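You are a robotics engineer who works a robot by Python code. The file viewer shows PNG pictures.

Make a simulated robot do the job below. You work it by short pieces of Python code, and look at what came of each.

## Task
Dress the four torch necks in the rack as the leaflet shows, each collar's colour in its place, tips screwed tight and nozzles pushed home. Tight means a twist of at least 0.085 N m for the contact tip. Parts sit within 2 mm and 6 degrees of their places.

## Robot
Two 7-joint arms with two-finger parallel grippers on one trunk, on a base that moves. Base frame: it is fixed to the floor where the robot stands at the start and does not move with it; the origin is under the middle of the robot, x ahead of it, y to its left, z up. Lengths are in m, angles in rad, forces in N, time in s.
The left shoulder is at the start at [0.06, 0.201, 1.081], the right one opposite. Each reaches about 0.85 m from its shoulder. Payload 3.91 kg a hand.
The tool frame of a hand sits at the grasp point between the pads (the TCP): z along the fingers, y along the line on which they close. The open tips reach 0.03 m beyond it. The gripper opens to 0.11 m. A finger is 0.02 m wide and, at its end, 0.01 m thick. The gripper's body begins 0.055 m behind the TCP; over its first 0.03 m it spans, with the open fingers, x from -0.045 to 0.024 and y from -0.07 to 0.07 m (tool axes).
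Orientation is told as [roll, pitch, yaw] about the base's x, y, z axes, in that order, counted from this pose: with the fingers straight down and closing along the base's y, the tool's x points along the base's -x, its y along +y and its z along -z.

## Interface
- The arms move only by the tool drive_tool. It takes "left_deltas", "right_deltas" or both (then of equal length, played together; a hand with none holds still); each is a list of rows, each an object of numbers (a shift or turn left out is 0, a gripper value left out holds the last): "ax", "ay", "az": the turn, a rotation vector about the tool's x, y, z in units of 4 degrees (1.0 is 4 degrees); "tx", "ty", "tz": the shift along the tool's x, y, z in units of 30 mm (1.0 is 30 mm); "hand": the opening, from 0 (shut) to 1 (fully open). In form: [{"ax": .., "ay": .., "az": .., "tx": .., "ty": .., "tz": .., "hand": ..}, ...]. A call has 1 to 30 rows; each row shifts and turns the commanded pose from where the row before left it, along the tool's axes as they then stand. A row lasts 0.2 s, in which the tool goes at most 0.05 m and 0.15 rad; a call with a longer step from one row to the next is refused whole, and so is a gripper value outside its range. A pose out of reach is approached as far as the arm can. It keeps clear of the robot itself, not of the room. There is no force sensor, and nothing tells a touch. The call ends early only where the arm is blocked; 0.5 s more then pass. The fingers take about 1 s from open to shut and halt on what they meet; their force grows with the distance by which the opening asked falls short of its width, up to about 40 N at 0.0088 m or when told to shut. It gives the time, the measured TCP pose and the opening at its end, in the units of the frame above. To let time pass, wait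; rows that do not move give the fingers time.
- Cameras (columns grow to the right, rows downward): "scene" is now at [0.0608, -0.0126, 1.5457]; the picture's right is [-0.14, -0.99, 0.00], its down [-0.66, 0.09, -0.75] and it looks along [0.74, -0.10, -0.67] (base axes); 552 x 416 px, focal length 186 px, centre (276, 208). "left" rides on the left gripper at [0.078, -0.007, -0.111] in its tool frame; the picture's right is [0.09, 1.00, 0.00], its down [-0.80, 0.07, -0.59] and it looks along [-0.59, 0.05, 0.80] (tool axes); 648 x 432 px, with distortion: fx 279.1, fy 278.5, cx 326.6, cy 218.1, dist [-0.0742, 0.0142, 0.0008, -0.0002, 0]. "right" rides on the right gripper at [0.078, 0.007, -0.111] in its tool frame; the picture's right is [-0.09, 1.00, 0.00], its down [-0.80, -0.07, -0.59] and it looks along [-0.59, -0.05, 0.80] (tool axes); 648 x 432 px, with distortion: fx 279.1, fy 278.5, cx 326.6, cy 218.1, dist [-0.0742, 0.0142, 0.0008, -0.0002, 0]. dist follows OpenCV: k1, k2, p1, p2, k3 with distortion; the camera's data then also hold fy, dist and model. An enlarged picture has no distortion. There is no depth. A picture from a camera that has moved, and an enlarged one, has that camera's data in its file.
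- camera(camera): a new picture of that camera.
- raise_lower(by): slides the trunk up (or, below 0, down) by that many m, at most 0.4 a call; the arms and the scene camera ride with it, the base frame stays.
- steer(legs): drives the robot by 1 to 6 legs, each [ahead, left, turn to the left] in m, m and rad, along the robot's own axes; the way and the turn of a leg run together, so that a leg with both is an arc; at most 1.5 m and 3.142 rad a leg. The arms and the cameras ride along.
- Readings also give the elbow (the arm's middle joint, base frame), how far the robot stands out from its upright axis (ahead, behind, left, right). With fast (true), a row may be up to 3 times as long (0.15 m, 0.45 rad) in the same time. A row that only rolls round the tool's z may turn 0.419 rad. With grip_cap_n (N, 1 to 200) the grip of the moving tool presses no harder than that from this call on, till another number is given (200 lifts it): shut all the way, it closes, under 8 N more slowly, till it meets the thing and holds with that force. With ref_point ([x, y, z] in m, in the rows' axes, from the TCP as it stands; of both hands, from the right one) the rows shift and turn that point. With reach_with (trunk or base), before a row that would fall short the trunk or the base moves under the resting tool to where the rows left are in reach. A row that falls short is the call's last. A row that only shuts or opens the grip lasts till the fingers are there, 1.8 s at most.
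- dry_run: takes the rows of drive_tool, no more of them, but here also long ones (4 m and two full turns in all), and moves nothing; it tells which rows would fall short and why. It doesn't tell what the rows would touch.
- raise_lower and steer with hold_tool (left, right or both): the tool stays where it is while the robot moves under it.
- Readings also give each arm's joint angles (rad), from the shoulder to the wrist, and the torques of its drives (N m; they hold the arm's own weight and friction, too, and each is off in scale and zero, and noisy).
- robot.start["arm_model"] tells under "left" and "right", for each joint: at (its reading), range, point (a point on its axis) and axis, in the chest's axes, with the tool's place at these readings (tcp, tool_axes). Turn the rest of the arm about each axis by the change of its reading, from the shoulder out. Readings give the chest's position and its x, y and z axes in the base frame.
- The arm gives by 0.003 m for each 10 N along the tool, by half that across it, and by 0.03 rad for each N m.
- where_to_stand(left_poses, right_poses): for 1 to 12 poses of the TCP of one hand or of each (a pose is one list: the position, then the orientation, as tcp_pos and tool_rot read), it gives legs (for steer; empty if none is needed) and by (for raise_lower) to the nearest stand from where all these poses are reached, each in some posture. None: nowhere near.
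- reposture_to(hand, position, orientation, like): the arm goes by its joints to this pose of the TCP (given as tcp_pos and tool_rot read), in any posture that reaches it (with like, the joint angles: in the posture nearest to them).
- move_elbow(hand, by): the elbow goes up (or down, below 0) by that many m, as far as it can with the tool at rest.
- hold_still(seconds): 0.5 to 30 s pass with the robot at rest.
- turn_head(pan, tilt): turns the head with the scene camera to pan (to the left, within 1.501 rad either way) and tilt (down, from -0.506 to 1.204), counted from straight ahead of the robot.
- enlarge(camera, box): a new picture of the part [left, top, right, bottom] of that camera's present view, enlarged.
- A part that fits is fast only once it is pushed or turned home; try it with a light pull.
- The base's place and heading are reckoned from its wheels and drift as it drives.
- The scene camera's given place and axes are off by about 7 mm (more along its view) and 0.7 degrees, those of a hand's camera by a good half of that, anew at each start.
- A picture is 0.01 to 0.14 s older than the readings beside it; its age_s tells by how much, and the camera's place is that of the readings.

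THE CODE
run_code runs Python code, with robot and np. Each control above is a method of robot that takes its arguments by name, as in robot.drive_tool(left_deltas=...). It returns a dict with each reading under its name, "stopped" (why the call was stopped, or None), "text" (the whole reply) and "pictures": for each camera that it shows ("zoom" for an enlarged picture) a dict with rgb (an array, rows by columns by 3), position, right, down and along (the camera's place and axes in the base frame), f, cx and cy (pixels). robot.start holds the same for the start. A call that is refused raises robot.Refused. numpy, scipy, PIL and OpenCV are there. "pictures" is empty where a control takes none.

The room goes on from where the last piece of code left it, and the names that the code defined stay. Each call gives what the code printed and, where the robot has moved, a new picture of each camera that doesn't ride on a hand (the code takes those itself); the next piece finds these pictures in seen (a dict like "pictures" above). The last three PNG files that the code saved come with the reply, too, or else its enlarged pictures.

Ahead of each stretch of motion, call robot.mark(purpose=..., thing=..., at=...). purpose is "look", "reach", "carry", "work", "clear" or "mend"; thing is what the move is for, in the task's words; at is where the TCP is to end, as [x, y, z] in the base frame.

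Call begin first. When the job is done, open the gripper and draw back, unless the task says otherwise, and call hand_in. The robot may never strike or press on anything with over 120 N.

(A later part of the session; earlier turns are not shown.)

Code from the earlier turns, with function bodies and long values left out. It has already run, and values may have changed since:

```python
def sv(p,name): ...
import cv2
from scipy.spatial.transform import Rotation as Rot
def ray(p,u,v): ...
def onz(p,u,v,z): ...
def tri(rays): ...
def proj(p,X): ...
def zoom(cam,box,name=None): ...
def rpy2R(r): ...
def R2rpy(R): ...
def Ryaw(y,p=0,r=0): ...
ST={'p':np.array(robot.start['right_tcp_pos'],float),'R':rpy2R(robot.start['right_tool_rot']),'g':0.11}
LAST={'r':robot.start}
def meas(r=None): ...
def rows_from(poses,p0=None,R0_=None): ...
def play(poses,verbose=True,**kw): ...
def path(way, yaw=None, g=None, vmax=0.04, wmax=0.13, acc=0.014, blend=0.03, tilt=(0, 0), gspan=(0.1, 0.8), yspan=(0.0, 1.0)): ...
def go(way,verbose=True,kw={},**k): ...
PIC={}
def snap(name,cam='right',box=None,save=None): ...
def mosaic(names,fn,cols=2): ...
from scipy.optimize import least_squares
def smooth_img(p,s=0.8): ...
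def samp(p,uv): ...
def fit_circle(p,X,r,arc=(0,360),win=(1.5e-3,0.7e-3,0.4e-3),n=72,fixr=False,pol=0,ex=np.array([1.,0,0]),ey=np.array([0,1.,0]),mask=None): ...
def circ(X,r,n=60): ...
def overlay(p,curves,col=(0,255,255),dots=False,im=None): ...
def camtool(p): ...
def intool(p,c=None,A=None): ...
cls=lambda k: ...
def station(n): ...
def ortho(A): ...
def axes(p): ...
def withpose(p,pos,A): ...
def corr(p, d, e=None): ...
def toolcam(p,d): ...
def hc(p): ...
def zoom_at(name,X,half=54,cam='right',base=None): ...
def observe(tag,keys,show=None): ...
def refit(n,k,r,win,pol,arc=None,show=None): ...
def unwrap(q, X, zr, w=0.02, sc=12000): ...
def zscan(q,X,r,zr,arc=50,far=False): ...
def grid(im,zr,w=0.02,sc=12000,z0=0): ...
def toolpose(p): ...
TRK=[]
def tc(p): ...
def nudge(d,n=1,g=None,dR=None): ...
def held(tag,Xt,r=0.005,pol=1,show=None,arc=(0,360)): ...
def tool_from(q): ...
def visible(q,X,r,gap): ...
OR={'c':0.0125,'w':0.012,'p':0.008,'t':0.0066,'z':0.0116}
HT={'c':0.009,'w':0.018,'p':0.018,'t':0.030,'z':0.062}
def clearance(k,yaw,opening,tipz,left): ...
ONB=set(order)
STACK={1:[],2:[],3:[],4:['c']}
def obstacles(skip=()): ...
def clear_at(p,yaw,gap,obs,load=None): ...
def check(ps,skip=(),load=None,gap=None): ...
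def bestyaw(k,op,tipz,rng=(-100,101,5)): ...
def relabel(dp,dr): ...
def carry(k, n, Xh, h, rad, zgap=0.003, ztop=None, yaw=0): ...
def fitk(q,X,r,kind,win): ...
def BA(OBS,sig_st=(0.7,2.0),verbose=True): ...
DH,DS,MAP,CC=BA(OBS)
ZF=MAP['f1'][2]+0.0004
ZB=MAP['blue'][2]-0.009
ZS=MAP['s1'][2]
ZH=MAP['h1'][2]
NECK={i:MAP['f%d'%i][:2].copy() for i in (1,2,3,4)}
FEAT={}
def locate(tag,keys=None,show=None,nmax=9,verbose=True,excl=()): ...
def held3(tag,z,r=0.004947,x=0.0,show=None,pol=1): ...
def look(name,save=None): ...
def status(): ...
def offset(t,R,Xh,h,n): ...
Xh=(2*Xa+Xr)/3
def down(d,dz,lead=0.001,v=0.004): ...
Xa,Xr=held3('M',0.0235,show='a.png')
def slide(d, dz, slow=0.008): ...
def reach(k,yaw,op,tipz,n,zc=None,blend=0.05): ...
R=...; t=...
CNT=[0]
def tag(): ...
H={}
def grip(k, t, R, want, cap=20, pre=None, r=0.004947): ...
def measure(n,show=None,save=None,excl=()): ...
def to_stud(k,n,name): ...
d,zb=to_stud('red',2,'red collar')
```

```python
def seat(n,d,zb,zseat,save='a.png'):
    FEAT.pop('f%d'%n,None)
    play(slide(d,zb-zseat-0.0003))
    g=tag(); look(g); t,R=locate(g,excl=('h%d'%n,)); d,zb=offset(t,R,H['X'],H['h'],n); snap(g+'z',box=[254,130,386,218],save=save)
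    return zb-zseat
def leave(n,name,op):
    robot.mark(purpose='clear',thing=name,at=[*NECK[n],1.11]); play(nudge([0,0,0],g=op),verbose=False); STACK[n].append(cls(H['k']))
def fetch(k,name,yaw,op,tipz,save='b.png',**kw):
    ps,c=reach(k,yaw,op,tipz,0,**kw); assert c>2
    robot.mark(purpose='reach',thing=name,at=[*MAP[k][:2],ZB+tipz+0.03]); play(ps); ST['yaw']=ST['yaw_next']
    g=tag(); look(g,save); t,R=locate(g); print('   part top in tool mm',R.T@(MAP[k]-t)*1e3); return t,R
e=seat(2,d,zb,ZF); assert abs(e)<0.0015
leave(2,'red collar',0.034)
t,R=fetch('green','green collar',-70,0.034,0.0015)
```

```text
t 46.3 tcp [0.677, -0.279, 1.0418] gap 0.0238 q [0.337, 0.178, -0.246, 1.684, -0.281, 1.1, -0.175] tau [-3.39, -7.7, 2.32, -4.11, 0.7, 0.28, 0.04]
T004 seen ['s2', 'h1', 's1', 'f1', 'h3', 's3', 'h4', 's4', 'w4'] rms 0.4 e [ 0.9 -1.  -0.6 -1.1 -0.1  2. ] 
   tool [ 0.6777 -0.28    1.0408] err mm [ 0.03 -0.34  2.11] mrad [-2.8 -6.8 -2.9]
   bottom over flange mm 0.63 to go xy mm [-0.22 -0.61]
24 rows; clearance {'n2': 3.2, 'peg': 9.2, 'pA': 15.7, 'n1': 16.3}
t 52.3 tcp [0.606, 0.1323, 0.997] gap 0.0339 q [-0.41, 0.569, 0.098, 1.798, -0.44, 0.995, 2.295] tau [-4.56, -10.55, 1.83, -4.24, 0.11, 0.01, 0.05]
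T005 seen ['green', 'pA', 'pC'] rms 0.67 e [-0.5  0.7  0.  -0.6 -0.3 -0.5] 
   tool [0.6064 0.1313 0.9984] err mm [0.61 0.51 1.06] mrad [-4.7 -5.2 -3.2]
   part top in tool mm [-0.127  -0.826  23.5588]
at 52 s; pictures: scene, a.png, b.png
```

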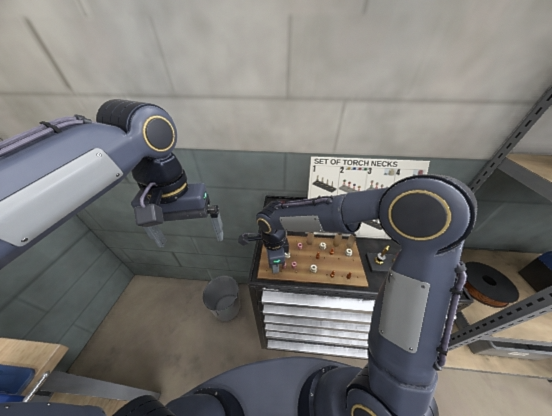

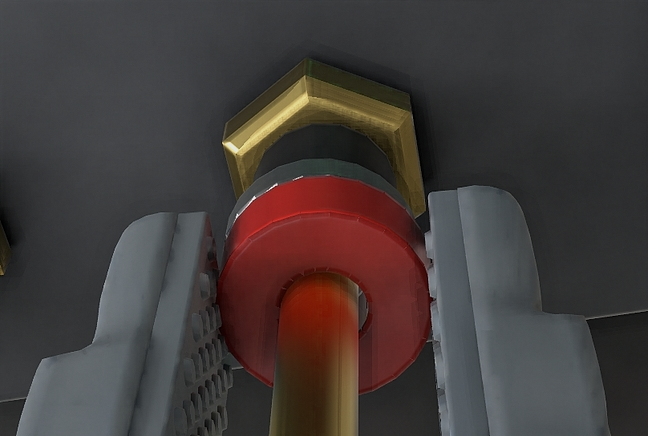

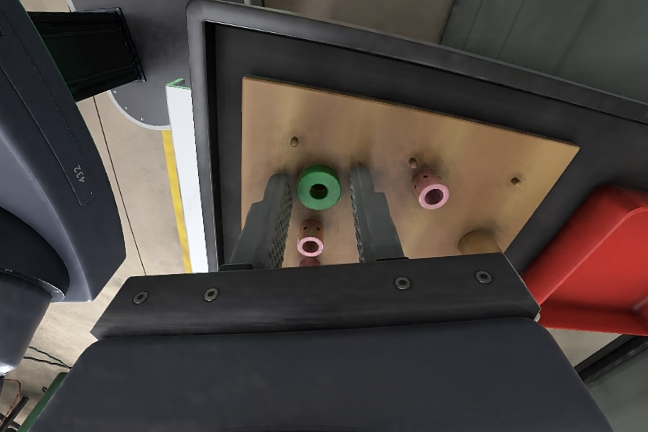

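```python
grip('green',t,R,0.0235,pre=0.031)
d,zb=to_stud('green',1,'green collar')
for k in ['w4','w3','w2','w1']: print(k,bestyaw(k,0.034,0.008,(-40,41,10)))
```

```text
t 53.5 tcp [0.6055, 0.1311, 0.9987] gap 0.0233 q [-0.41, 0.569, 0.099, 1.794, -0.436, 1.002, 2.293] tau [-4.22, -9.27, 2.05, -4.49, 0.15, -0.08, 0.1]
T006 seen ['pA', 'pC'] rms 0.56 e [-0.2  0.3  1.  -0.5 -0.3 -0.4] 
   tool [0.6062 0.1315 0.9992] err mm [1.22 0.95 1.88] mrad [-5.3 -3.3 -1.8]
held [-0.46 -0.22 24.38] by size [-0.43 -0.21 24.33] med 0.01
22 rows; clearance {'peg': 9.3, 'pA': 12.9, 'n2': 35.8, 'z4': 76.6}
t 58.3 tcp [0.6733, -0.2202, 1.0992] gap 0.0233 q [0.239, 0.093, -0.112, 1.663, -0.335, 1.274, 0.023] tau [-2.43, -8.45, 1.75, -5.41, 0.05, -0.04, 0.01]
T007 seen ['f1', 'h2', 's2', 'w4', 'h3', 's3', 'h4', 's4', 'w3'] rms 0.31 e [ 0.  -0.3 -0.6  0.3  0.1  0.3] 
   tool [ 0.6733 -0.2207  1.0986] err mm [-0.49  0.35  1.69] mrad [-2.  -1.6 -0.4]
held [-0.49 -0.23 24.38] by size [-0.58 -0.24 24.52] med 0.009
   bottom over flange mm 57.63 to go xy mm [ 0.36 -0.26]
T008 seen ['f1', 'h2', 's2', 'w4', 'h3', 's3', 'h4', 's4', 'w3'] rms 0.35 e [-0.5  0.3 -0.2 -0.9  0.3  1.4] 
   tool [ 0.6735 -0.2215  1.0862] err mm [-0.69 -0.21  1.46] mrad [-1.5 -1.3 -0.9]
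held [-0.5  -0.23 24.38] by size [-0.61 -0.25 24.55] med 0.011
   bottom over flange mm 45.18 to go xy mm [0.19 0.55]
w4 [(-40, 1.8), (-30, 2.6), (-20, 6.4), (-10, 9.8), (0, 13.0), (10, 14.4), (20, 10.9), (30, 6.3), (40, 0.9)]
w3 [(-40, 3.8), (-30, 3.8), (-20, 2.7), (-10, 2.3), (0, 4.0), (10, 5.3), (20, 8.1), (30, 5.1), (40, 2.6)]
w2 [(-40, 10.0), (-30, 12.7), (-20, 15.4), (-10, 13.8), (0, 11.1), (10, 8.4), (20, 5.8), (30, 3.7), (40, 2.4)]
w1 [(-40, 4.6), (-30, 3.2), (-20, 2.3), (-10, 1.9), (0, 1.8), (10, 1.8), (20, 1.9), (30, 2.5), (40, 3.5)]
at 60 s; pictures: scene, a.png
```

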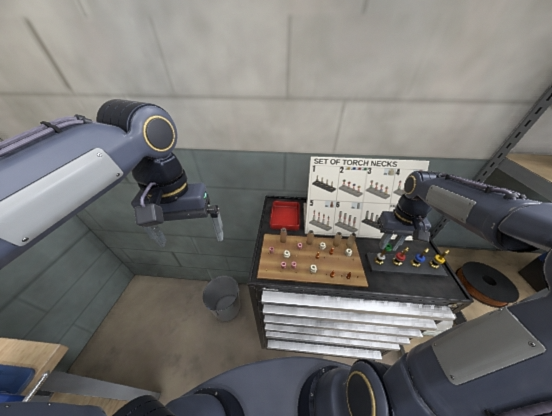

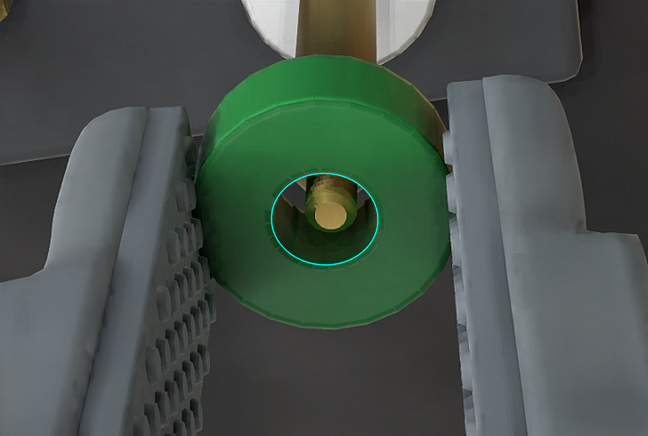

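```python
for k in ['w4','w3','w2','w1']: print(k,bestyaw(k,0.034,0.003,(-90,91,10)))
e=seat(1,d*0.6,zb,ZF); assert abs(e)<0.0015
leave(1,'green collar',0.034)
t,R=fetch('w4','white insulator',3,0.034,0.002,blend=0.04)
```

```text
w4 [(-90, -4.7), (-80, -4.4), (-70, -0.6), (-60, -0.1), (-50, -0.5), (-40, -1.8), (-30, 1.9), (-20, 6.1), (-10, 9.8), (0, 12.9), (10, 14.4), (20, 10.9), (30, 6.3), (40, 0.9), (50, -4.0), (60, -4.8), (70, -3.5), (80, -3.5), (90, -4.7)]
w3 [(-90, -2.0), (-80, -1.8), (-70, -0.6), (-60, 0.8), (-50, -0.5), (-40, 0.7), (-30, 0.7), (-20, -0.4), (-10, 0.5), (0, 4.0), (10, 5.3), (20, 7.9), (30, 4.8), (40, 1.9), (50, -0.2), (60, -1.5), (70, -2.0), (80, -2.0), (90, -2.0)]
w2 [(-90, -0.1), (-80, 1.0), (-70, 2.5), (-60, 4.5), (-50, 7.1), (-40, 9.8), (-30, 12.6), (-20, 15.3), (-10, 13.7), (0, 11.0), (10, 8.2), (20, 5.5), (30, 3.2), (40, 1.5), (50, 0.3), (60, -0.5), (70, -0.9), (80, -0.7), (90, -0.1)]
w1 [(-90, 11.0), (-80, 9.6), (-70, 9.8), (-60, 8.8), (-50, 6.3), (-40, 4.2), (-30, 2.6), (-20, 1.4), (-10, 0.5), (0, 0.2), (10, 0.2), (20, 0.7), (30, 1.7), (40, 3.0), (50, 4.7), (60, 7.0), (70, 9.5), (80, 11.3), (90, 11.0)]
t 62.1 tcp [0.6747, -0.2199, 1.0417] gap 0.0225 q [0.274, 0.162, -0.138, 1.765, -0.339, 1.093, 0.021] tau [-2.24, -8.28, 1.34, -4.95, 0.12, -0.25, -0.03]
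T009 seen ['s1', 'h2', 's2', 'w4', 'h3', 's3', 'w3'] rms 0.28 e [ 0.3 -0.2 -0.3  1.1 -0.6  0.3] 
   tool [ 0.6746 -0.2208  1.0408] err mm [0.32 0.16 0.95] mrad [-1.8 -1.8 -0.3]
   bottom over flange mm -0.2 to go xy mm [-0.95 -0.15]
10 rows; clearance {'n1': 4.2, 'peg': 13.9, 'z3': 15.8, 'z4': 17.6}
t 65.2 tcp [0.6979, -0.1261, 0.9986] gap 0.0336 q [0.18, 0.33, -0.014, 1.785, -0.405, 0.997, 0.267] tau [-3.46, -10.13, 1.63, -4.77, 0.09, 0.03, -0.01]
T010 seen ['w4', 'w3'] rms 0.66 e [ 0.   0.2 -0.3 -0.1  0.1  0.2] 
   tool [ 0.6986 -0.1277  0.9993] err mm [ 1.02 -1.48  1.48] mrad [ 3.  -0.2 -3.3]
   part top in tool mm [ 0.956   1.4798 15.5274]
at 65 s; pictures: scene, a.png, b.png
```

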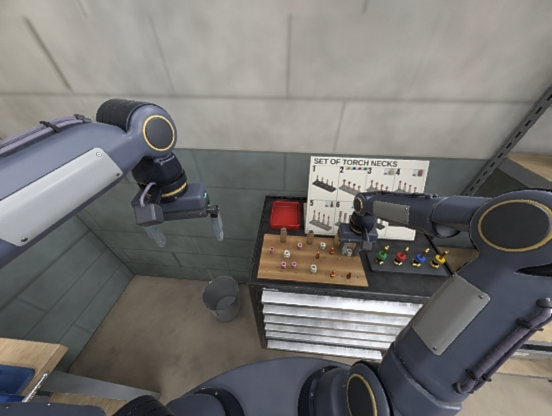

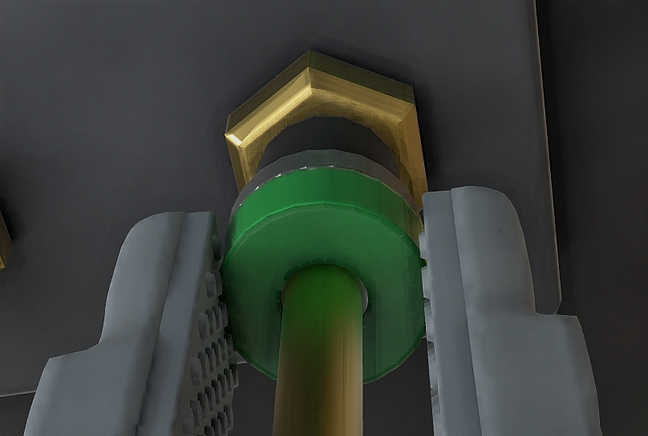

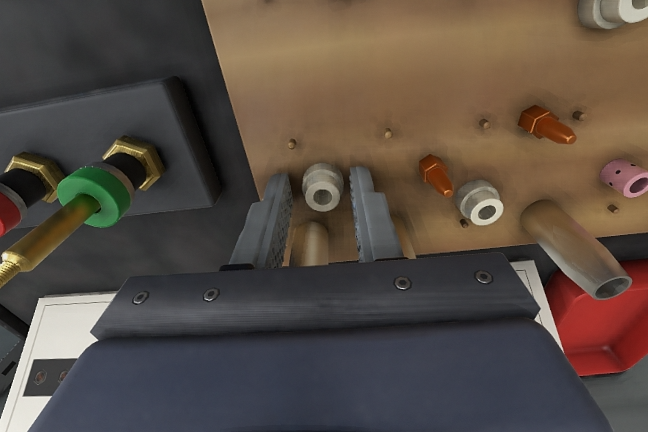

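```python
grip('w4',t,R,0.015,pre=0.031)
d,zb=to_stud('w4',4,'white insulator')
```

```text
t 66.7 tcp [0.6984, -0.1226, 1.0002] gap 0.0209 q [0.168, 0.328, -0.014, 1.787, -0.412, 0.995, 0.283] tau [-3.25, -10.34, 2.05, -4.97, 0.1, -0.13, -0.02]
T011 seen [] rms None e [0. 0. 0. 0. 0. 0.] 
   tool [ 0.7001 -0.1234  1.0016] err mm [2.6  1.37 3.78] mrad [-1.2 -4.1 -4.3]
held [ 0.55 -0.27 17.83] by size [ 0.49 -0.28 17.94] med 0.031
13 rows; clearance {'peg': 13.5, 'z4': 16.2, 'n3': 20.7, 'n2': 21.0}
t 69.6 tcp [0.6879, -0.3992, 1.0986] gap 0.0206 q [0.59, 0.255, -0.251, 1.279, -0.178, 1.356, -0.517] tau [-3.14, -12.23, 0.86, -5.55, -0.09, -0.1, 0.07]
T012 seen ['h3', 's3', 'h2', 's2', 'h1', 's1'] rms 0.22 e [ 0.4 -0.1 -1.4 -0.9 -0.   0.6] 
   tool [ 0.6879 -0.3996  1.0986] err mm [ 0.36  0.26 -0.86] mrad [-2.3 -0.  -2.2]
held [ 0.53 -0.34 17.83] by size [ 1.18 -0.25 16.78] med 0.012
   bottom over flange mm 55.53 to go xy mm [-0.15 -0.15]
T013 seen ['h3', 'h2', 's2', 'h1'] rms 0.26 e [ 0.1  1.7 -0.4  0.2 -0.1  0.2] 
   tool [ 0.6877 -0.3996  1.0898] err mm [0.36 0.45 0.47] mrad [-3.2 -0.5 -2.8]
held [ 0.54 -0.34 17.83] by size [ 1.15 -0.26 16.85] med 0.017
   bottom over flange mm 46.73 to go xy mm [-0.02 -0.15]
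at 71 s; pictures: scene, a.png
```

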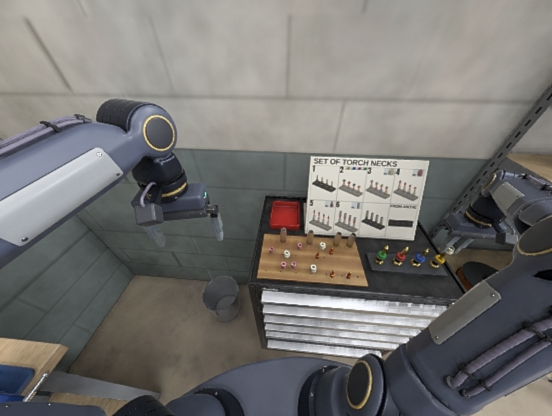

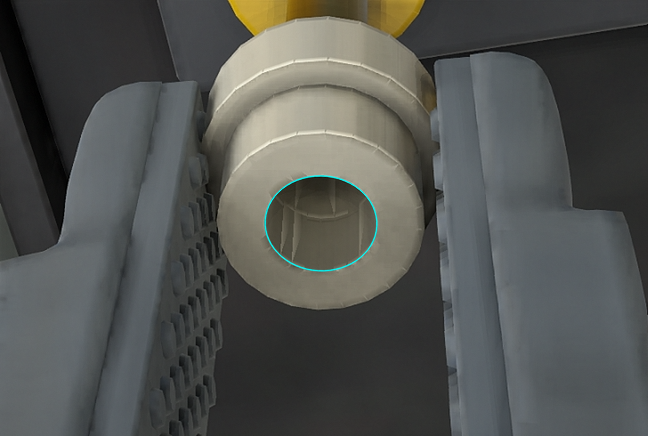

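```python
H['X']=np.array([0.0011,-0.00027,0.0169]); H['zt']=0.0169
t,R=PIC['cur']['t'],PIC['cur']['Rt']; d,zb=offset(t,R,H['X'],H['h'],4)
e=seat(4,d*0.6,zb,ZF+0.009); assert abs(e)<0.002
leave(4,'white insulator',0.034)
t,R=fetch('w3','white insulator',19,0.034,0.0015)
```

```text
bottom over flange mm 47.33 to go xy mm [ 0.34 -0.2 ]
t 73.0 tcp [0.6881, -0.3992, 1.0544] gap 0.0206 q [0.613, 0.293, -0.258, 1.368, -0.166, 1.223, -0.52] tau [-2.9, -11.93, 0.97, -5.62, 0.0, 0.17, 0.05]
T014 seen ['s4', 'h3', 'h2', 's2'] rms 0.22 e [-0.2  0.1 -1.9  0.   0.3 -0.2] 
   tool [ 0.6884 -0.3995  1.0533] err mm [0.8  0.67 1.96] mrad [-2.7 -0.9 -1.9]
   bottom over flange mm 10.79 to go xy mm [-0.32 -0.32]
16 rows; clearance {'n4': 4.8, 'peg': 8.2, 'z2': 8.8, 'n3': 16.8}
t 77.4 tcp [0.712, -0.0341, 1.0005] gap 0.0338 q [0.03, 0.459, 0.068, 1.702, -0.45, 1.035, 0.243] tau [-4.11, -11.36, 2.26, -4.51, -0.03, -0.08, 0.01]
T015 seen ['w3', 'pD', 'pB', 'w1'] rms 0.61 e [-0.  -1.7  0.6 -0.9 -0.1  0.2] 
   tool [ 0.7121 -0.0351  1.0007] err mm [ 0.47 -0.31  3.39] mrad [-2.2 -5.  -5.8]
   part top in tool mm [ 0.4129  0.5037 16.9332]
at 77 s; pictures: scene, a.png, b.png
```

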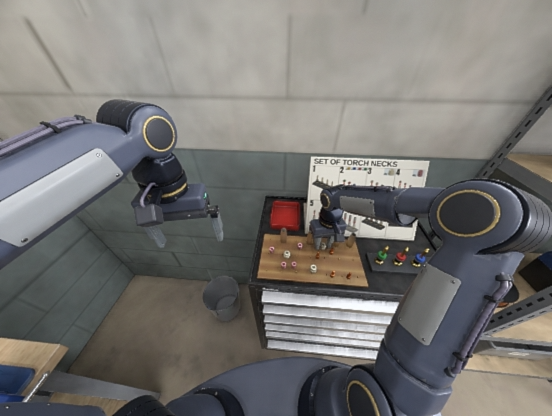

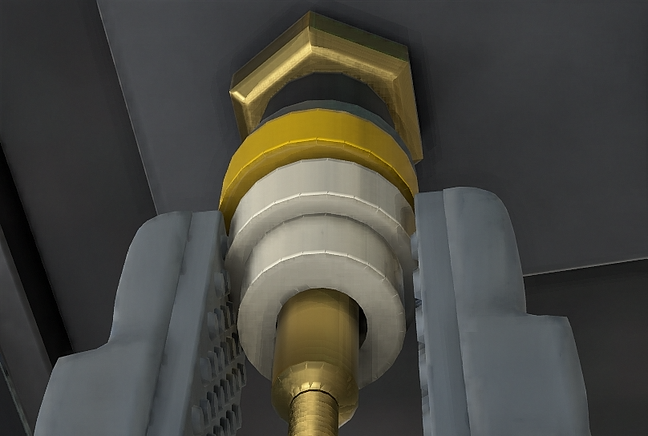

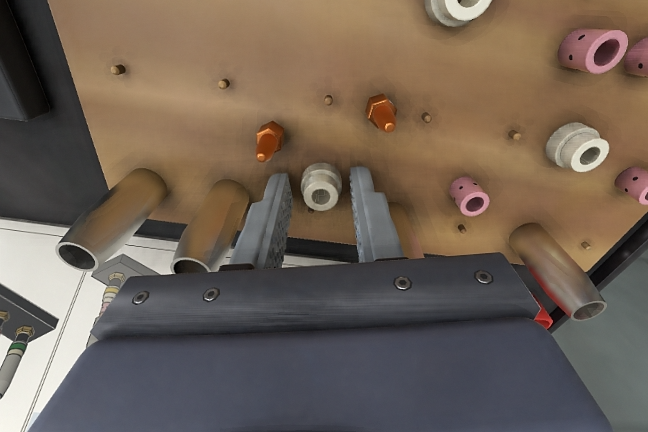

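```python
grip('w3',t,R,0.0148,pre=0.031)
d,zb=to_stud('w3',3,'white insulator'); sv(PIC['cur'],'b.png')
```

```text
t 78.5 tcp [0.7109, -0.0323, 0.9981] gap 0.0211 q [0.03, 0.466, 0.068, 1.702, -0.449, 1.033, 0.243] tau [-3.51, -9.77, 2.08, -4.42, 0.02, 0.03, -0.02]
T016 seen ['pD', 'pB', 'w1'] rms 0.59 e [ 0.5 -0.3  0.3  0.1 -1.1  0.1] 
   tool [ 0.712  -0.0339  0.9983] err mm [0.5  0.4  3.08] mrad [-1.1 -0.6 -6.1]
held [ 0.84 -0.25 14.48] by size [-0.34 -0.41 16.33] med 0.032
14 rows; clearance {'peg': 3.5, 'z2': 11.5, 'n2': 20.9, 'n1': 21.8}
t 81.7 tcp [0.6836, -0.3403, 1.0993] gap 0.0212 q [0.464, 0.173, -0.222, 1.442, -0.241, 1.309, -0.347] tau [-3.12, -10.07, 1.35, -5.45, -0.1, -0.08, 0.05]
T017 seen ['h2', 's2', 'h4', 's4', 'h1'] rms 0.16 e [-1.   0.  -1.   0.1  0.5 -0.1] 
   tool [ 0.6836 -0.3404  1.0992] err mm [-0.06 -0.08  3.11] mrad [-1.2 -3.5 -3.8]
held [ 0.72 -0.27 14.48] by size [ 0.53 -0.29 14.78] med 0.017
   bottom over flange mm 59.01 to go xy mm [-0.24  0.15]
T018 seen ['h2', 'h4', 's4', 'h1', 's1'] rms 0.25 e [-0.6 -0.3 -0.7 -0.1  0.3 -0.2] 
   tool [ 0.6832 -0.3399  1.0843] err mm [-0.16  0.29  1.84] mrad [-1.7 -2.3 -3.9]
held [ 0.73 -0.26 14.48] by size [ 0.45 -0.3  14.91] med 0.018
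   bottom over flange mm 44.12 to go xy mm [ 0.12 -0.36]
at 83 s; pictures: scene, a.png, b.png
```

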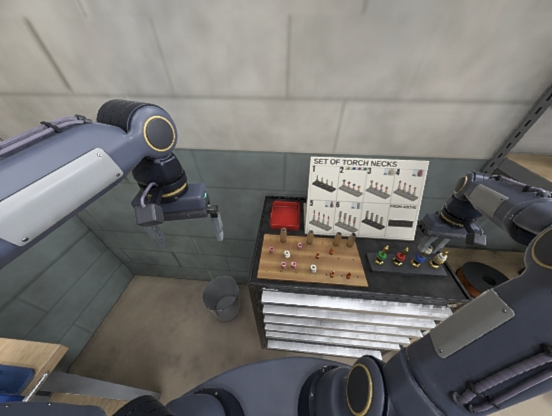

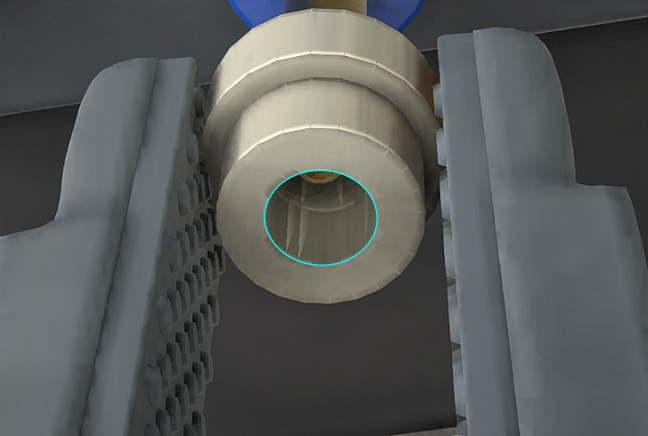

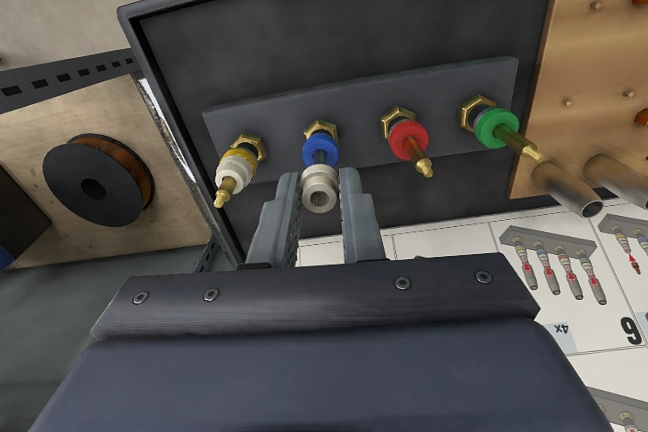

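```python
def rebias(t,k=0.6):
    ST['p']=ST['p']+k*(t-ST['p'])
e=seat(3,d*0.6,zb,ZF+0.009); assert abs(e)<0.002
relabel([0.0003,0,0.002],[-0.0018,-0.0022,-0.003])
leave(3,'white insulator',0.034)
t,R=fetch('w2','white insulator',-10,0.034,0.003)
```

```text
t 85.4 tcp [0.6826, -0.3396, 1.0494] gap 0.0212 q [0.492, 0.22, -0.236, 1.539, -0.23, 1.159, -0.353] tau [-2.97, -11.39, 1.37, -5.17, -0.02, -0.02, 0.05]
T019 seen ['s3', 'h4', 's4', 'h2', 'h1', 's1'] rms 0.3 e [ 1.1  1.2 -1.2 -0.1 -0.  -1.9] 
   tool [ 0.6836 -0.3398  1.049 ] err mm [0.09 0.55 1.31] mrad [-2.  -2.6 -3.6]
   bottom over flange mm 8.77 to go xy mm [-0.21 -0.4 ]
15 rows; clearance {'n3': 4.5, 'peg': 13.7, 'n2': 17.0, 'n1': 21.0}
t 89.7 tcp [0.6115, -0.0006, 1.0006] gap 0.0342 q [-0.084, 0.307, 0.141, 2.016, -0.478, 0.956, 0.991] tau [-3.62, -8.49, 2.16, -4.3, 0.01, -0.13, 0.07]
T020 seen ['w2', 'pB', 'pA', 'w1', 'pC'] rms 0.56 e [-0.1 -1.7  1.1  0.3 -0.5  0.5] 
   tool [ 0.6116 -0.0014  1.0012] err mm [-1.02  0.53  2.38] mrad [-1.3 -0.3 -0.1]
   part top in tool mm [-1.0923 -0.3199 17.4249]
at 90 s; pictures: scene, a.png, b.png
```

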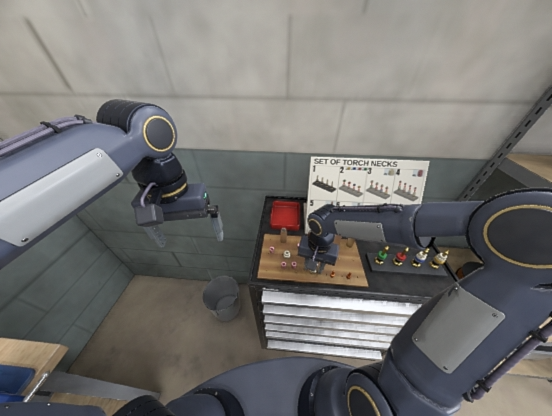

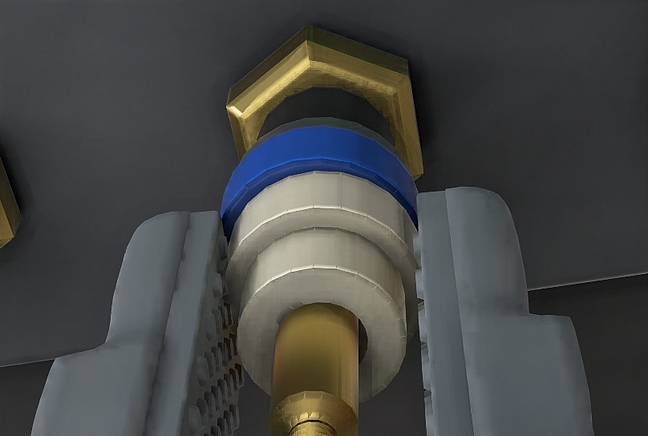

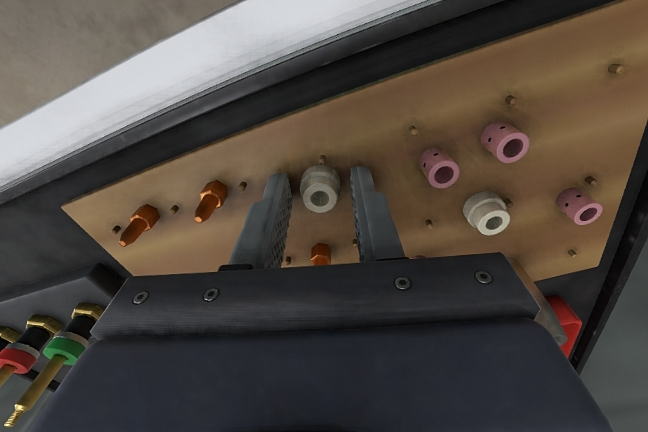

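```python
SEATZ={'c':0,'w':0.009,'p':0.027}
def put(k,n,name):
    ps=carry(k,n,H['X'],H['h'],OR[cls(k)]); zs=ZF+SEATZ[cls(k)]
    robot.mark(purpose='carry',thing=name,at=[*NECK[n],zs+H['X'][2]+H['h']])
    play(ps); ST['yaw']=ST['yaw_next']
    d,zb=measure(n,show='c.png'); assert np.linalg.norm(d)<0.005 and abs(zb-ZS-0.003)<0.004
    if np.linalg.norm(d)>0.001:
        play(down(d*0.8,zb-(ZH+0.004)),verbose=False); d,zb=measure(n,show='c.png'); assert np.linalg.norm(d)<0.0018
        return seat(n,d*0.6,zb,zs)
    # one run: over the stud, gently past the shoulder, down the pin
    p=ST['p']+[d[0]*0.6,d[1]*0.6,0]; dz=zb-zs-0.0003; z=0; zz=[]; v=0.001
    while z<dz-1e-6:
        rem=dz-z; b=zb-z; lim=0.0035 if b>ZH-0.003 else 0.008
        v=rem if rem<0.0025 else min(lim,max(rem*0.55,0.002),v*1.8); z+=v; zz.append(z)
    play([(p+[0,0,-z],ST['R'],None) for z in zz])
    g=tag(); look(g); t,R=locate(g,excl=('h%d'%n,)); d,zb=offset(t,R,H['X'],H['h'],n); snap(g+'z',box=[254,130,386,218],save='a.png')
    return zb-zs
grip('w2',t,R,0.015,pre=0.031)
e=put('w2',2,'white insulator'); print(e)
```

```text
t 90.9 tcp [0.6129, -0.0006, 0.9993] gap 0.0207 q [-0.082, 0.311, 0.138, 2.021, -0.483, 0.944, 0.995] tau [-3.45, -8.21, 1.97, -4.28, -0.02, -0.06, 0.02]
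T021 seen ['pB', 'pA', 'w1', 'pC'] rms 0.46 e [ 0.5 -0.8 -0.2  0.3 -0.4 -0.4] 
   tool [ 0.6127 -0.0019  0.999 ] err mm [-0.87  0.52  2.6 ] mrad [ 1.3 -3.2  0.7]
held [ 0.22 -0.29 15.22] by size [ 0.39 -0.27 14.96] med 0.039
13 rows; clearance {'peg': 3.0, 'n1': 20.7, 't1': 39.7, 't3': 78.8}
t 94.1 tcp [0.6783, -0.2805, 1.0957] gap 0.0207 q [0.346, 0.122, -0.185, 1.573, -0.286, 1.281, -0.178] tau [-2.81, -8.64, 1.63, -5.54, -0.01, -0.01, 0.06]
T022 seen ['h3', 's3', 'h1', 's1', 'h4', 's4'] rms 0.3 e [-0.6  0.5 -1.4 -0.2  0.5  0.6] 
   tool [ 0.678  -0.2811  1.0956] err mm [-0.81 -0.42 -1.12] mrad [3.9 2.1 1.9]
held [ 0.16 -0.27 15.22] by size [ 0.22 -0.26 15.12] med 0.015
   bottom over flange mm 54.83 to go xy mm [0.79 0.28]
t 96.5 tcp [0.6783, -0.2806, 1.0524] gap 0.0207 q [0.37, 0.171, -0.201, 1.653, -0.283, 1.147, -0.18] tau [-3.21, -9.09, 1.89, -5.03, 0.36, -0.21, 0.01]
T023 seen ['s2', 'h1', 's1', 'h3', 's3', 'h4', 's4'] rms 0.32 e [ 0.3 -0.7  0.3 -0.7 -0.3 -1.3] 
   tool [ 0.6792 -0.2803  1.0516] err mm [-0.08  0.2   0.39] mrad [2.7 2.8 2.3]
   bottom over flange mm 10.81 to go xy mm [-0.4  -0.47]
0.0018092128303073274
at 97 s; pictures: scene, c.png, a.png
```

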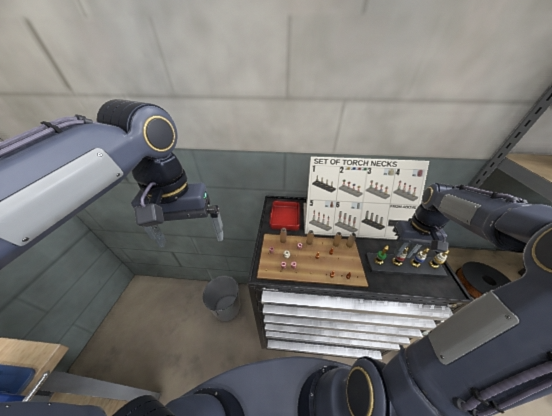

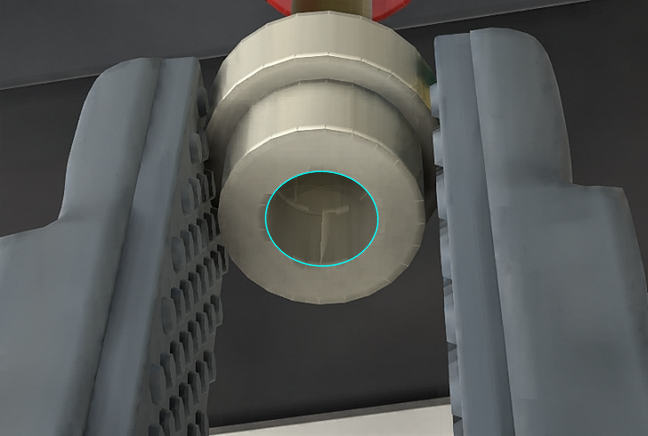

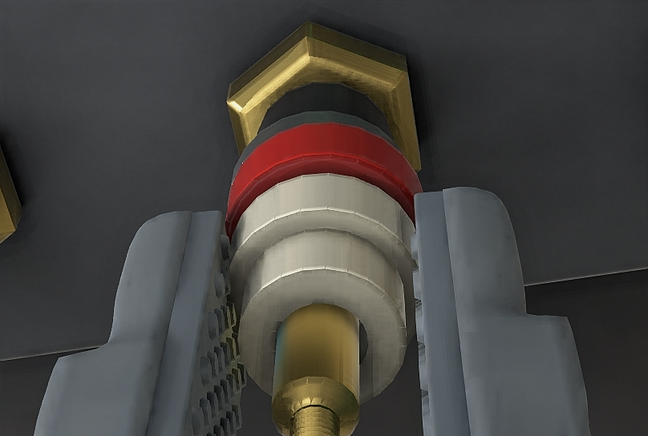

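```python
leave(2,'white insulator',0.034)
t,R=fetch('w1','white insulator',-55,0.034,0.0015)
```

```text
19 rows; clearance {'n2': 4.5, 'peg': 7.5, 'pB': 13.9, 'n1': 17.2}
t 101.5 tcp [0.6549, 0.0925, 0.9992] gap 0.034 q [-0.278, 0.562, 0.08, 1.731, -0.443, 1.019, 1.869] tau [-4.19, -11.14, 2.13, -4.39, 0.01, -0.12, -0.03]
T024 seen ['w1', 'pA', 'pB', 'pC'] rms 0.89 e [-0.5  0.2  0.1 -1.1  0.7  0.4] 
   tool [0.655  0.0922 0.9986] err mm [-0.36  0.32  1.24] mrad [-1.4 -0.3 -0.4]
   part top in tool mm [-0.4542  0.1184 14.7783]
at 102 s; pictures: scene, b.png
```

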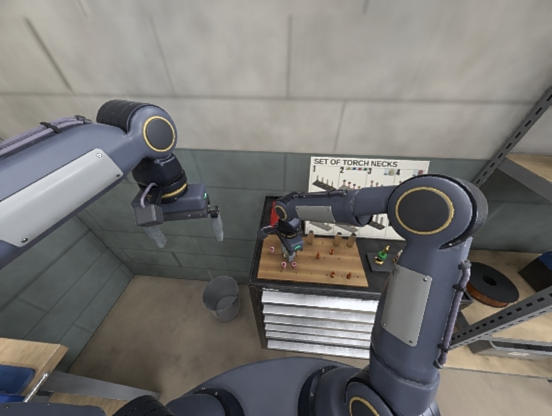

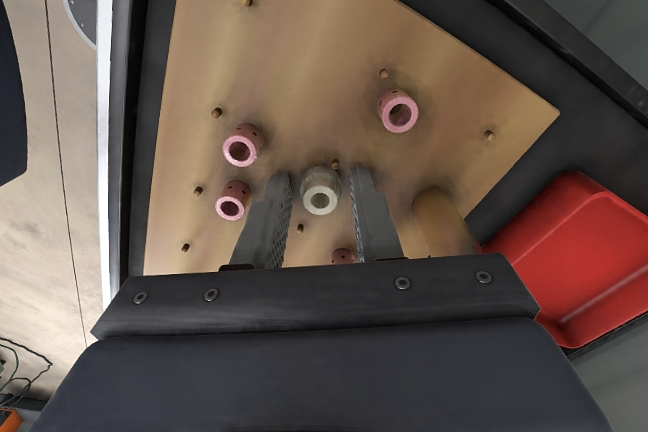

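```python
grip('w1',t,R,0.015,pre=0.031)
e=put('w1',1,'white insulator'); print(e)
for k in ['pD','pB','pA','pC']: print(k,bestyaw(k,0.026,0.008,(-70,71,10)))
```

```text
t 103.1 tcp [0.6545, 0.0928, 0.998] gap 0.0206 q [-0.278, 0.562, 0.082, 1.728, -0.44, 1.026, 1.868] tau [-4.06, -10.29, 1.95, -4.45, -0.05, 0.05, -0.02]
T025 seen ['pA', 'pB', 'pC'] rms 0.51 e [ 0.1 -0.1  0.8 -1.4  0.   0.2] 
   tool [0.6549 0.0925 0.9996] err mm [-0.56  0.54  2.23] mrad [-3.7  1.6 -0.7]
held [-0.3  -0.43 15.78] by size [ 0.41 -0.33 14.66] med 0.033
18 rows; clearance {'peg': 0.8, 'pA': 22.9, 'z1': 29.1, 'n2': 37.3}
t 106.9 tcp [0.673, -0.2199, 1.0976] gap 0.0206 q [0.274, 0.093, -0.075, 1.672, -0.339, 1.265, 0.03] tau [-2.43, -8.4, 1.88, -5.26, -0.07, -0.1, 0.06]
T026 seen ['h2', 's2', 'h3', 's3', 'h4', 's4', 'pD'] rms 0.22 e [ 0.2 -0.2 -0.1  1.6 -0.   1.4] 
   tool [ 0.6728 -0.2202  1.0963] err mm [-1.4   0.64 -0.64] mrad [-1.4 -2.9 -1.7]
held [-0.34 -0.39 15.78] by size [ 0.02 -0.34 15.23] med 0.009
   bottom over flange mm 55.17 to go xy mm [ 1.15 -0.62]
T027 seen ['h2', 's2', 'h3', 's3', 'h4', 's4'] rms 0.22 e [-0.8 -0.5  0.4 -0.5  0.3 -0.6] 
   tool [ 0.6745 -0.2215  1.089 ] err mm [-0.62 -0.11  0.74] mrad [-2.4 -4.6 -3. ]
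held [-0.34 -0.39 15.78] by size [ 0.04 -0.34 15.18] med 0.009
   bottom over flange mm 47.83 to go xy mm [-0.6   0.66]
t 110.4 tcp [0.673, -0.22, 1.0488] gap 0.0206 q [0.302, 0.145, -0.098, 1.758, -0.344, 1.117, 0.03] tau [-2.36, -8.97, 1.27, -4.9, 0.0, -0.02, -0.01]
T028 seen ['s1', 'h2', 's2', 'h3', 's3', 'h4'] rms 0.26 e [-0.2  0.  -0.5 -0.8  0.1  0.6] 
   tool [ 0.6737 -0.2208  1.0496] err mm [-1.05  0.21 -0.1 ] mrad [-1.9 -5.7 -2.3]
   bottom over flange mm 8.46 to go xy mm [ 0.16 -0.07]
-0.0005412275520344512
pD [(-70, 3.5), (-60, 3.7), (-50, 3.2), (-40, 2.1), (-30, 3.6), (-20, 7.2), (-10, 10.5), (0, 8.9), (10, 5.4), (20, 4.2), (30, 5.5), (40, 6.4), (50, 5.8), (60, 4.3), (70, 4.9)]
pB [(-70, 1.8), (-60, 1.8), (-50, 1.8), (-40, 1.8), (-30, 1.9), (-20, 1.7), (-10, 1.2), (0, 2.7), (10, 3.3), (20, 2.8), (30, 1.4), (40, 1.5), (50, 4.1), (60, 7.6), (70, 5.1)]
pA [(-70, 1.8), (-60, 2.0), (-50, 3.8), (-40, 6.5), (-30, 4.5), (-20, 1.7), (-10, 1.2), (0, 2.7), (10, 3.3), (20, 2.8), (30, 1.4), (40, 1.5), (50, 1.8), (60, 1.8), (70, 1.8)]
pC [(-70, 2.5), (-60, 4.8), (-50, 7.4), (-40, 9.9), (-30, 11.6), (-20, 9.1), (-10, 6.5), (0, 4.0), (10, 2.0), (20, 1.8), (30, 1.8), (40, 1.8), (50, 1.8), (60, 1.8), (70, 1.8)]
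at 111 s; pictures: scene, c.png, a.png
```

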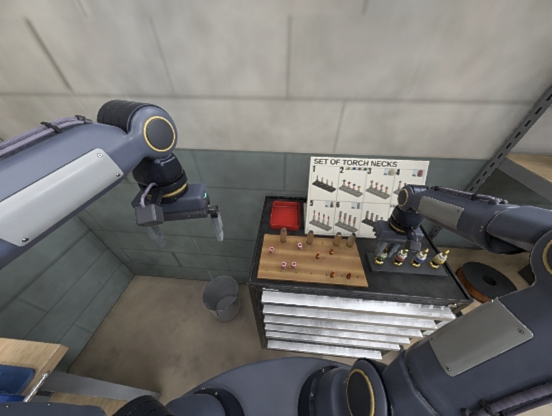

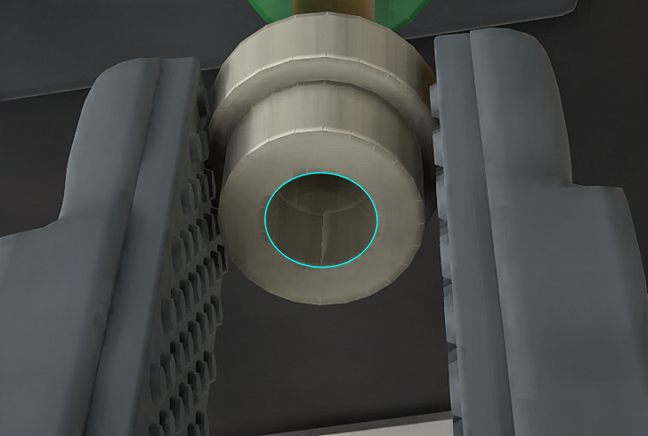

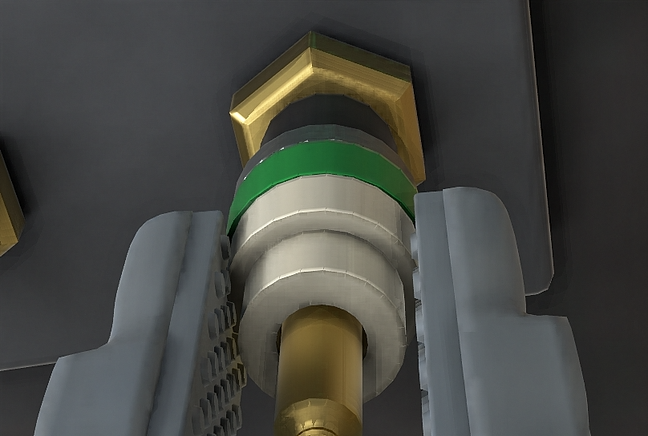

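```python
def rect(q,X,w=0.022,sc=10000):
    a=np.arange(-w,w,1/sc); P=np.array(X)+a[:,None,None]*np.array([1.,0,0])+a[None,:,None]*np.array([0,1.,0])
    uv=proj(q,P.reshape(-1,3)).reshape(len(a),len(a),2).astype(np.float32)
    return cv2.remap(np.asarray(q['rgb']).astype(np.uint8),uv[...,0],uv[...,1],cv2.INTER_CUBIC)
ims=[]
views=[(CC['F_f4'],4),(CC['F_f3'],3),(CC['F_f2'],2),(CC['C_f2'],2),(corr(PIC['T028z'],DH,PIC['T028']['e']),1),(CC['B6'],1)]
for q,n in views:
    im=rect(q,np.r_[NECK[n],ZF-0.021]); im=np.clip(im*1.3,0,255).astype(np.uint8); im[::50,::5]=(0,255,255); im[::5,::50]=(0,255,255); im[218:223,218:223]=(255,0,0); ims.append(im)
mosaic(ims,'a.png',3)
print(np.degrees(np.arctan2(*(NECK[4]-NECK[1])[::-1])))
```

```text
-85.92644170025999
at 111 s; pictures: a.png
```

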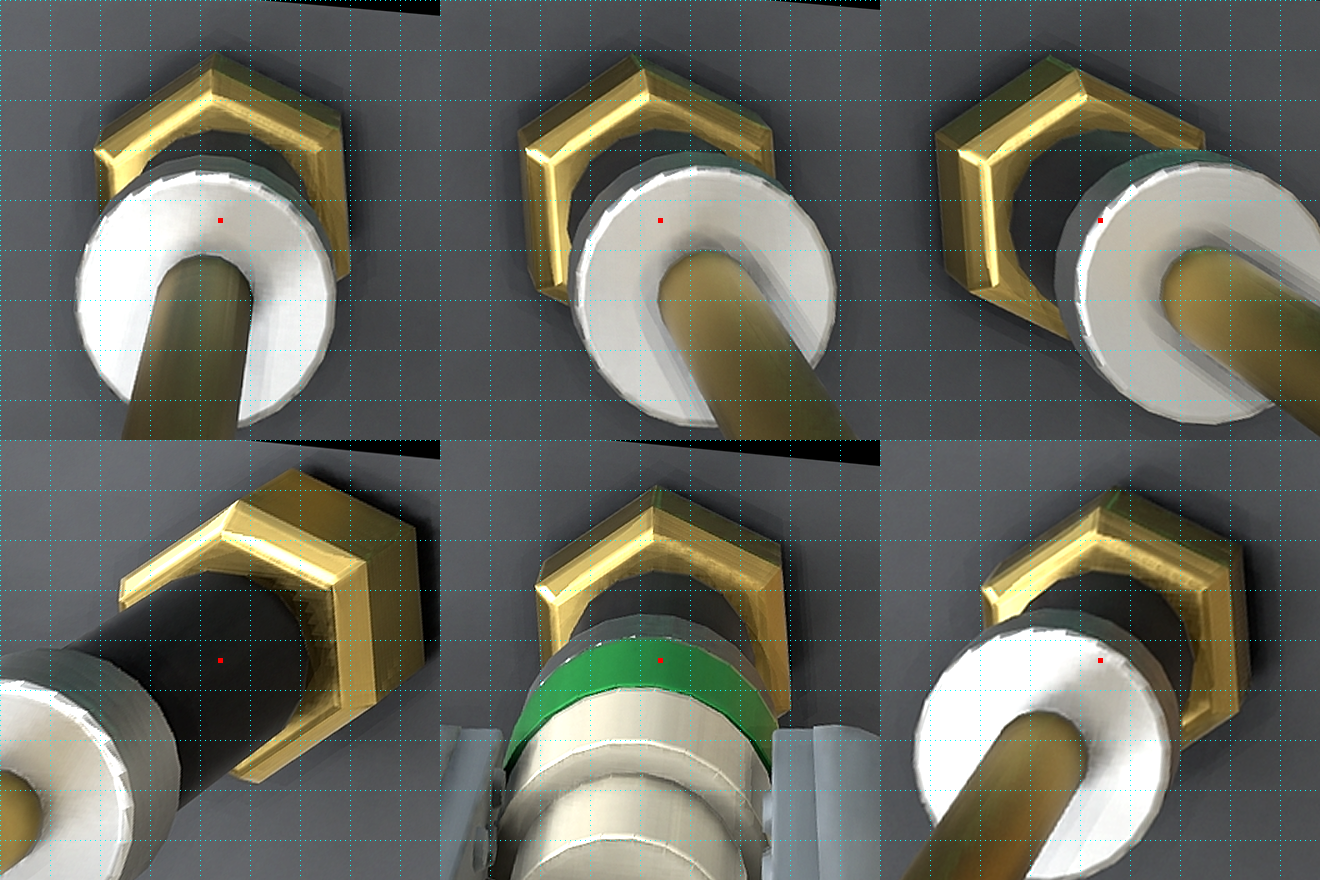

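```python
A_RACK=np.radians(4.07)
def nut_edges(q,c,Rn,z,w,mode):
    pts=[];H_,W_=q['rgb'].shape[:2]; v=(q['position'][:2]-c); v/=np.linalg.norm(v)
    for k in range(6):
        a=A_RACK+np.radians(30+60*k); nrm=np.array([np.cos(a),np.sin(a)]); tg=np.array([-nrm[1],nrm[0]])
        if nrm@v<0.35: continue
        s=np.linspace(-w,w,31)
        for u in np.linspace(-0.36,0.36,9):
            b=c+nrm*Rn*np.cos(np.pi/6)+tg*u*Rn; P=np.c_[b+np.outer(s,nrm),np.full(31,z)]; uv=proj(q,P)
            if uv.min()<2 or uv[:,0].max()>W_-3 or uv[:,1].max()>H_-3: continue
            col=samp(q,uv); y=(col[:,0]+col[:,1])/2-col[:,2] if mode=='foot' else col[:,:2].mean(1)
            if mode=='foot': y=y/(col.mean(1)+25)*100
            g=-np.gradient(y)*np.exp(-0.5*(s/w)**2); i=int(g.argmax())
            if i in (0,30) or g[i]<0.4: continue
            den=g[i-1]-2*g[i]+g[i+1]; so=s[i]+(s[1]-s[0])*(0.5*(g[i-1]-g[i+1])/den if den<0 else 0)
            pts.append((nrm,so))
    return pts
for mode,z0 in (('cham',-0.0228),('foot',-0.028)):
    Rn,z=0.014,ZF+z0
    for w in (1e-3,0.5e-3,0.4e-3):
        Aa=[];bb=[]
        for q,n in views+[(CC['F_f1'],1),(CC['C_f1'],1),(CC['C_f3'],3),(CC['B7'],4)]:
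            for nrm,so in nut_edges(q,NECK[n],Rn,z,w,mode):
                dd=np.r_[NECK[n]+nrm*Rn*0.866,z]-q['position']; Aa.append([0.866,(dd[:2]@nrm)/abs(dd[2])]); bb.append(so)
        Aa=np.array(Aa);bb=np.array(bb); s=least_squares(lambda x:Aa@x-bb*1e3,[0,0],loss='cauchy',f_scale=0.1); Rn+=s.x[0]*1e-3; z+=s.x[1]*1e-3
    print(mode,Rn,z-ZF,len(bb),np.median(np.abs(s.fun)),np.percentile(np.abs(s.fun),90))
    globals()['NUT_'+mode]=(Rn,z)
def fit_nut(q,n,win):
    c=NECK[n].copy(); e=np.zeros(2)
    for w in win:
        pts=nut_edges(q,c+e,*NUT_foot,w,'foot')+(nut_edges(q,c+e,*NUT_cham,min(w,0.6e-3),'cham') if w<1e-3 else [])
        if len(pts)<10: return None
        N=np.array([p[0] for p in pts]); b=np.array([p[1] for p in pts])*1e3
        if np.linalg.svd(N)[1][1]<1.2: return None
        s=least_squares(lambda x:N@x-b,[0,0],loss='cauchy',f_scale=max(0.08,w*100)); e=e+s.x*1e-3
    return dict(X=np.r_[c+e,(NUT_foot[1]+NUT_cham[1])/2],med=float(np.median(np.abs(s.fun))),n=len(pts))
for q,n in views+[(CC['F_f1'],1),(CC['C_f1'],1),(CC['C_f3'],3),(CC['B7'],4)]:
    f=fit_nut(q,n,(2.5e-3,1.2e-3,0.6e-3,0.35e-3)); print(n,f and (np.round((f['X'][:2]-NECK[n])*1e3,2),round(f['med'],3),f['n']))
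```

```text
cham 0.014449299067466403 -0.0239496212686231 195 0.045038869575586366 0.12445320857321986
foot 0.013935564181804944 -0.030642302740630845 196 0.06083604418276427 0.17312901732825783
4 (array([-0.08, -0.26]), 0.035, 36)
3 (array([-0.21,  0.19]), 0.038, 54)
2 (array([ 0.07, -0.11]), 0.02, 36)
2 (array([0.01, 0.08]), 0.021, 36)
1 (array([ 0.05, -0.03]), 0.034, 36)
1 (array([0.07, 0.16]), 0.03, 54)
1 (array([ 0.06, -0.17]), 0.023, 36)
1 None
3 (array([ 0.02, -0.05]), 0.042, 36)
4 (array([0.05, 0.01]), 0.025, 36)
at 111 s; pictures: none, as the robot has not moved
```

```python
ZN=(NUT_foot[1]+NUT_cham[1])/2
for i in NECK: FEAT['n%d'%i]=(np.r_[NECK[i],ZN],0.012,'nut')
def locate(tag,keys=None,show=None,nmax=10,verbose=True,excl=()):
    p=PIC['cur']; q0=hc(p); t0,_=toolpose(p)
    keys=keys or sorted([k for k in FEAT if k not in excl and visible(q0,FEAT[k][0],FEAT[k][1],0)],key=lambda k:np.linalg.norm((FEAT[k][0]-t0)[:2]))[:nmax]
    pics={k:zoom_at(tag+'_'+k,FEAT[k][0]) for k in keys}; e=np.zeros(6)
    for it in range(3):
        ob=[];ims=[]
        for k in keys:
            X,r,kind=FEAT[k]; q=corr(pics[k],DH,e); d=X-q['position']
            if kind=='stud' and it==0: continue
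            win=(2.5e-3,1.2e-3,0.7e-3,0.35e-3) if it==0 else ((0.7e-3,0.35e-3) if it==1 else (0.35e-3,0.25e-3))
            if kind=='nut':
                f=fit_nut(q,int(k[1]),win if it==0 else (0.7e-3,0.35e-3))
                if f: f['r']=r
            else: f=fitk(q,X,r,kind,(0.35e-3,0.2e-3) if kind=='stud' else win)
            if f is None: continue
            ok=f['med']<{'stud':0.03,'nut':0.07}.get(kind,0.05) and abs(f['r']/r-1)<0.025 and np.linalg.norm(f['X']-X)<(0.005 if it<2 else 0.0008)
            uv=proj(q,f['X'])[0]
            if ok: ob.append((k,uv,f['r']/abs(d[2]),f['med']))
            if it==2 and show:
                im=overlay(q,[circ(f['X'],f['r'])],col=(0,255,255) if ok else (255,0,0)); u=int(np.clip(uv[0]-160,0,328)); v=int(np.clip(uv[1]-160,0,im.shape[0]-320)); ims.append(im[v:v+320,u:u+320])
        def res(e):
            out=[e[:3]/0.8,e[3:]/1.5]
            for k,uv,ar,_ in ob:
                q=corr(pics[k],DH,e); X,r,kind=FEAT[k]
                out.append((proj(q,X)[0]-uv)/(1.6 if kind=='nut' else 1.0))
                if kind!='nut': out.append([(ar*(q['position'][2]-X[2])/r-1)/{'hole':0.004,'stud':0.03}.get(kind,0.008)])
            return np.concatenate(out)
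        s=least_squares(res,e,loss='soft_l1'); e=s.x
    if show and ims: mosaic(ims,show,4)
    q=corr(p,DH,e); t,R=tool_from(q); p['e']=e; p['t']=t; p['Rt']=R; p['ob']=[(o[0],tag+'_'+o[0],o[1],o[2],0.8) for o in ob]
    TRK[-1].update(tv=t,Rv=R)
    if verbose: print(tag,'seen',[o[0] for o in ob],'rms',round(float(np.sqrt(np.mean(s.fun[6:]**2))),2) if ob else None,'e',np.round(e,1),'\n   tool',t,'err mm',np.round((t-ST['p'])*1e3,2),'mrad',np.round(Rot.from_matrix(R@ST['R'].T).as_rotvec()*1e3,1))
    return t,R
g=tag(); look(g); locate(g,excl=('h1',))
leave(1,'white insulator',0.032)
t,R=fetch('pD','pink diffuser',-8,0.027,0.005)
```

```text
T029 seen ['s1', 'n1', 'h2', 's2', 'n2', 'h3', 's3', 'n3', 'h4', 'n4'] rms 0.33 e [-0.1  0.  -0.6 -1.3  0.8  0.5] 
   tool [ 0.6737 -0.2208  1.0496] err mm [-1.03  0.19 -0.17] mrad [-2.4 -5.  -2.4]
14 rows; clearance {'n1': 3.6, 'peg': 11.0, 'z2': 12.5, 'z3': 59.7}
t 114.5 tcp [0.6967, 0.0495, 0.9997] gap 0.0271 q [-0.115, 0.559, 0.133, 1.66, -0.478, 1.065, 0.923] tau [-4.51, -11.96, 2.14, -4.65, -0.05, -0.09, 0.05]
T030 seen ['pD', 'pC'] rms 0.29 e [-1.5 -0.9 -0.3 -0.2  0.1 -0.1] 
   tool [0.6959 0.0497 0.9998] err mm [-0.68  1.17 -1.04] mrad [-3.5  1.   3.3]
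   part top in tool mm [-0.8367 -1.0078 15.8159]
at 115 s; pictures: scene, b.png
```

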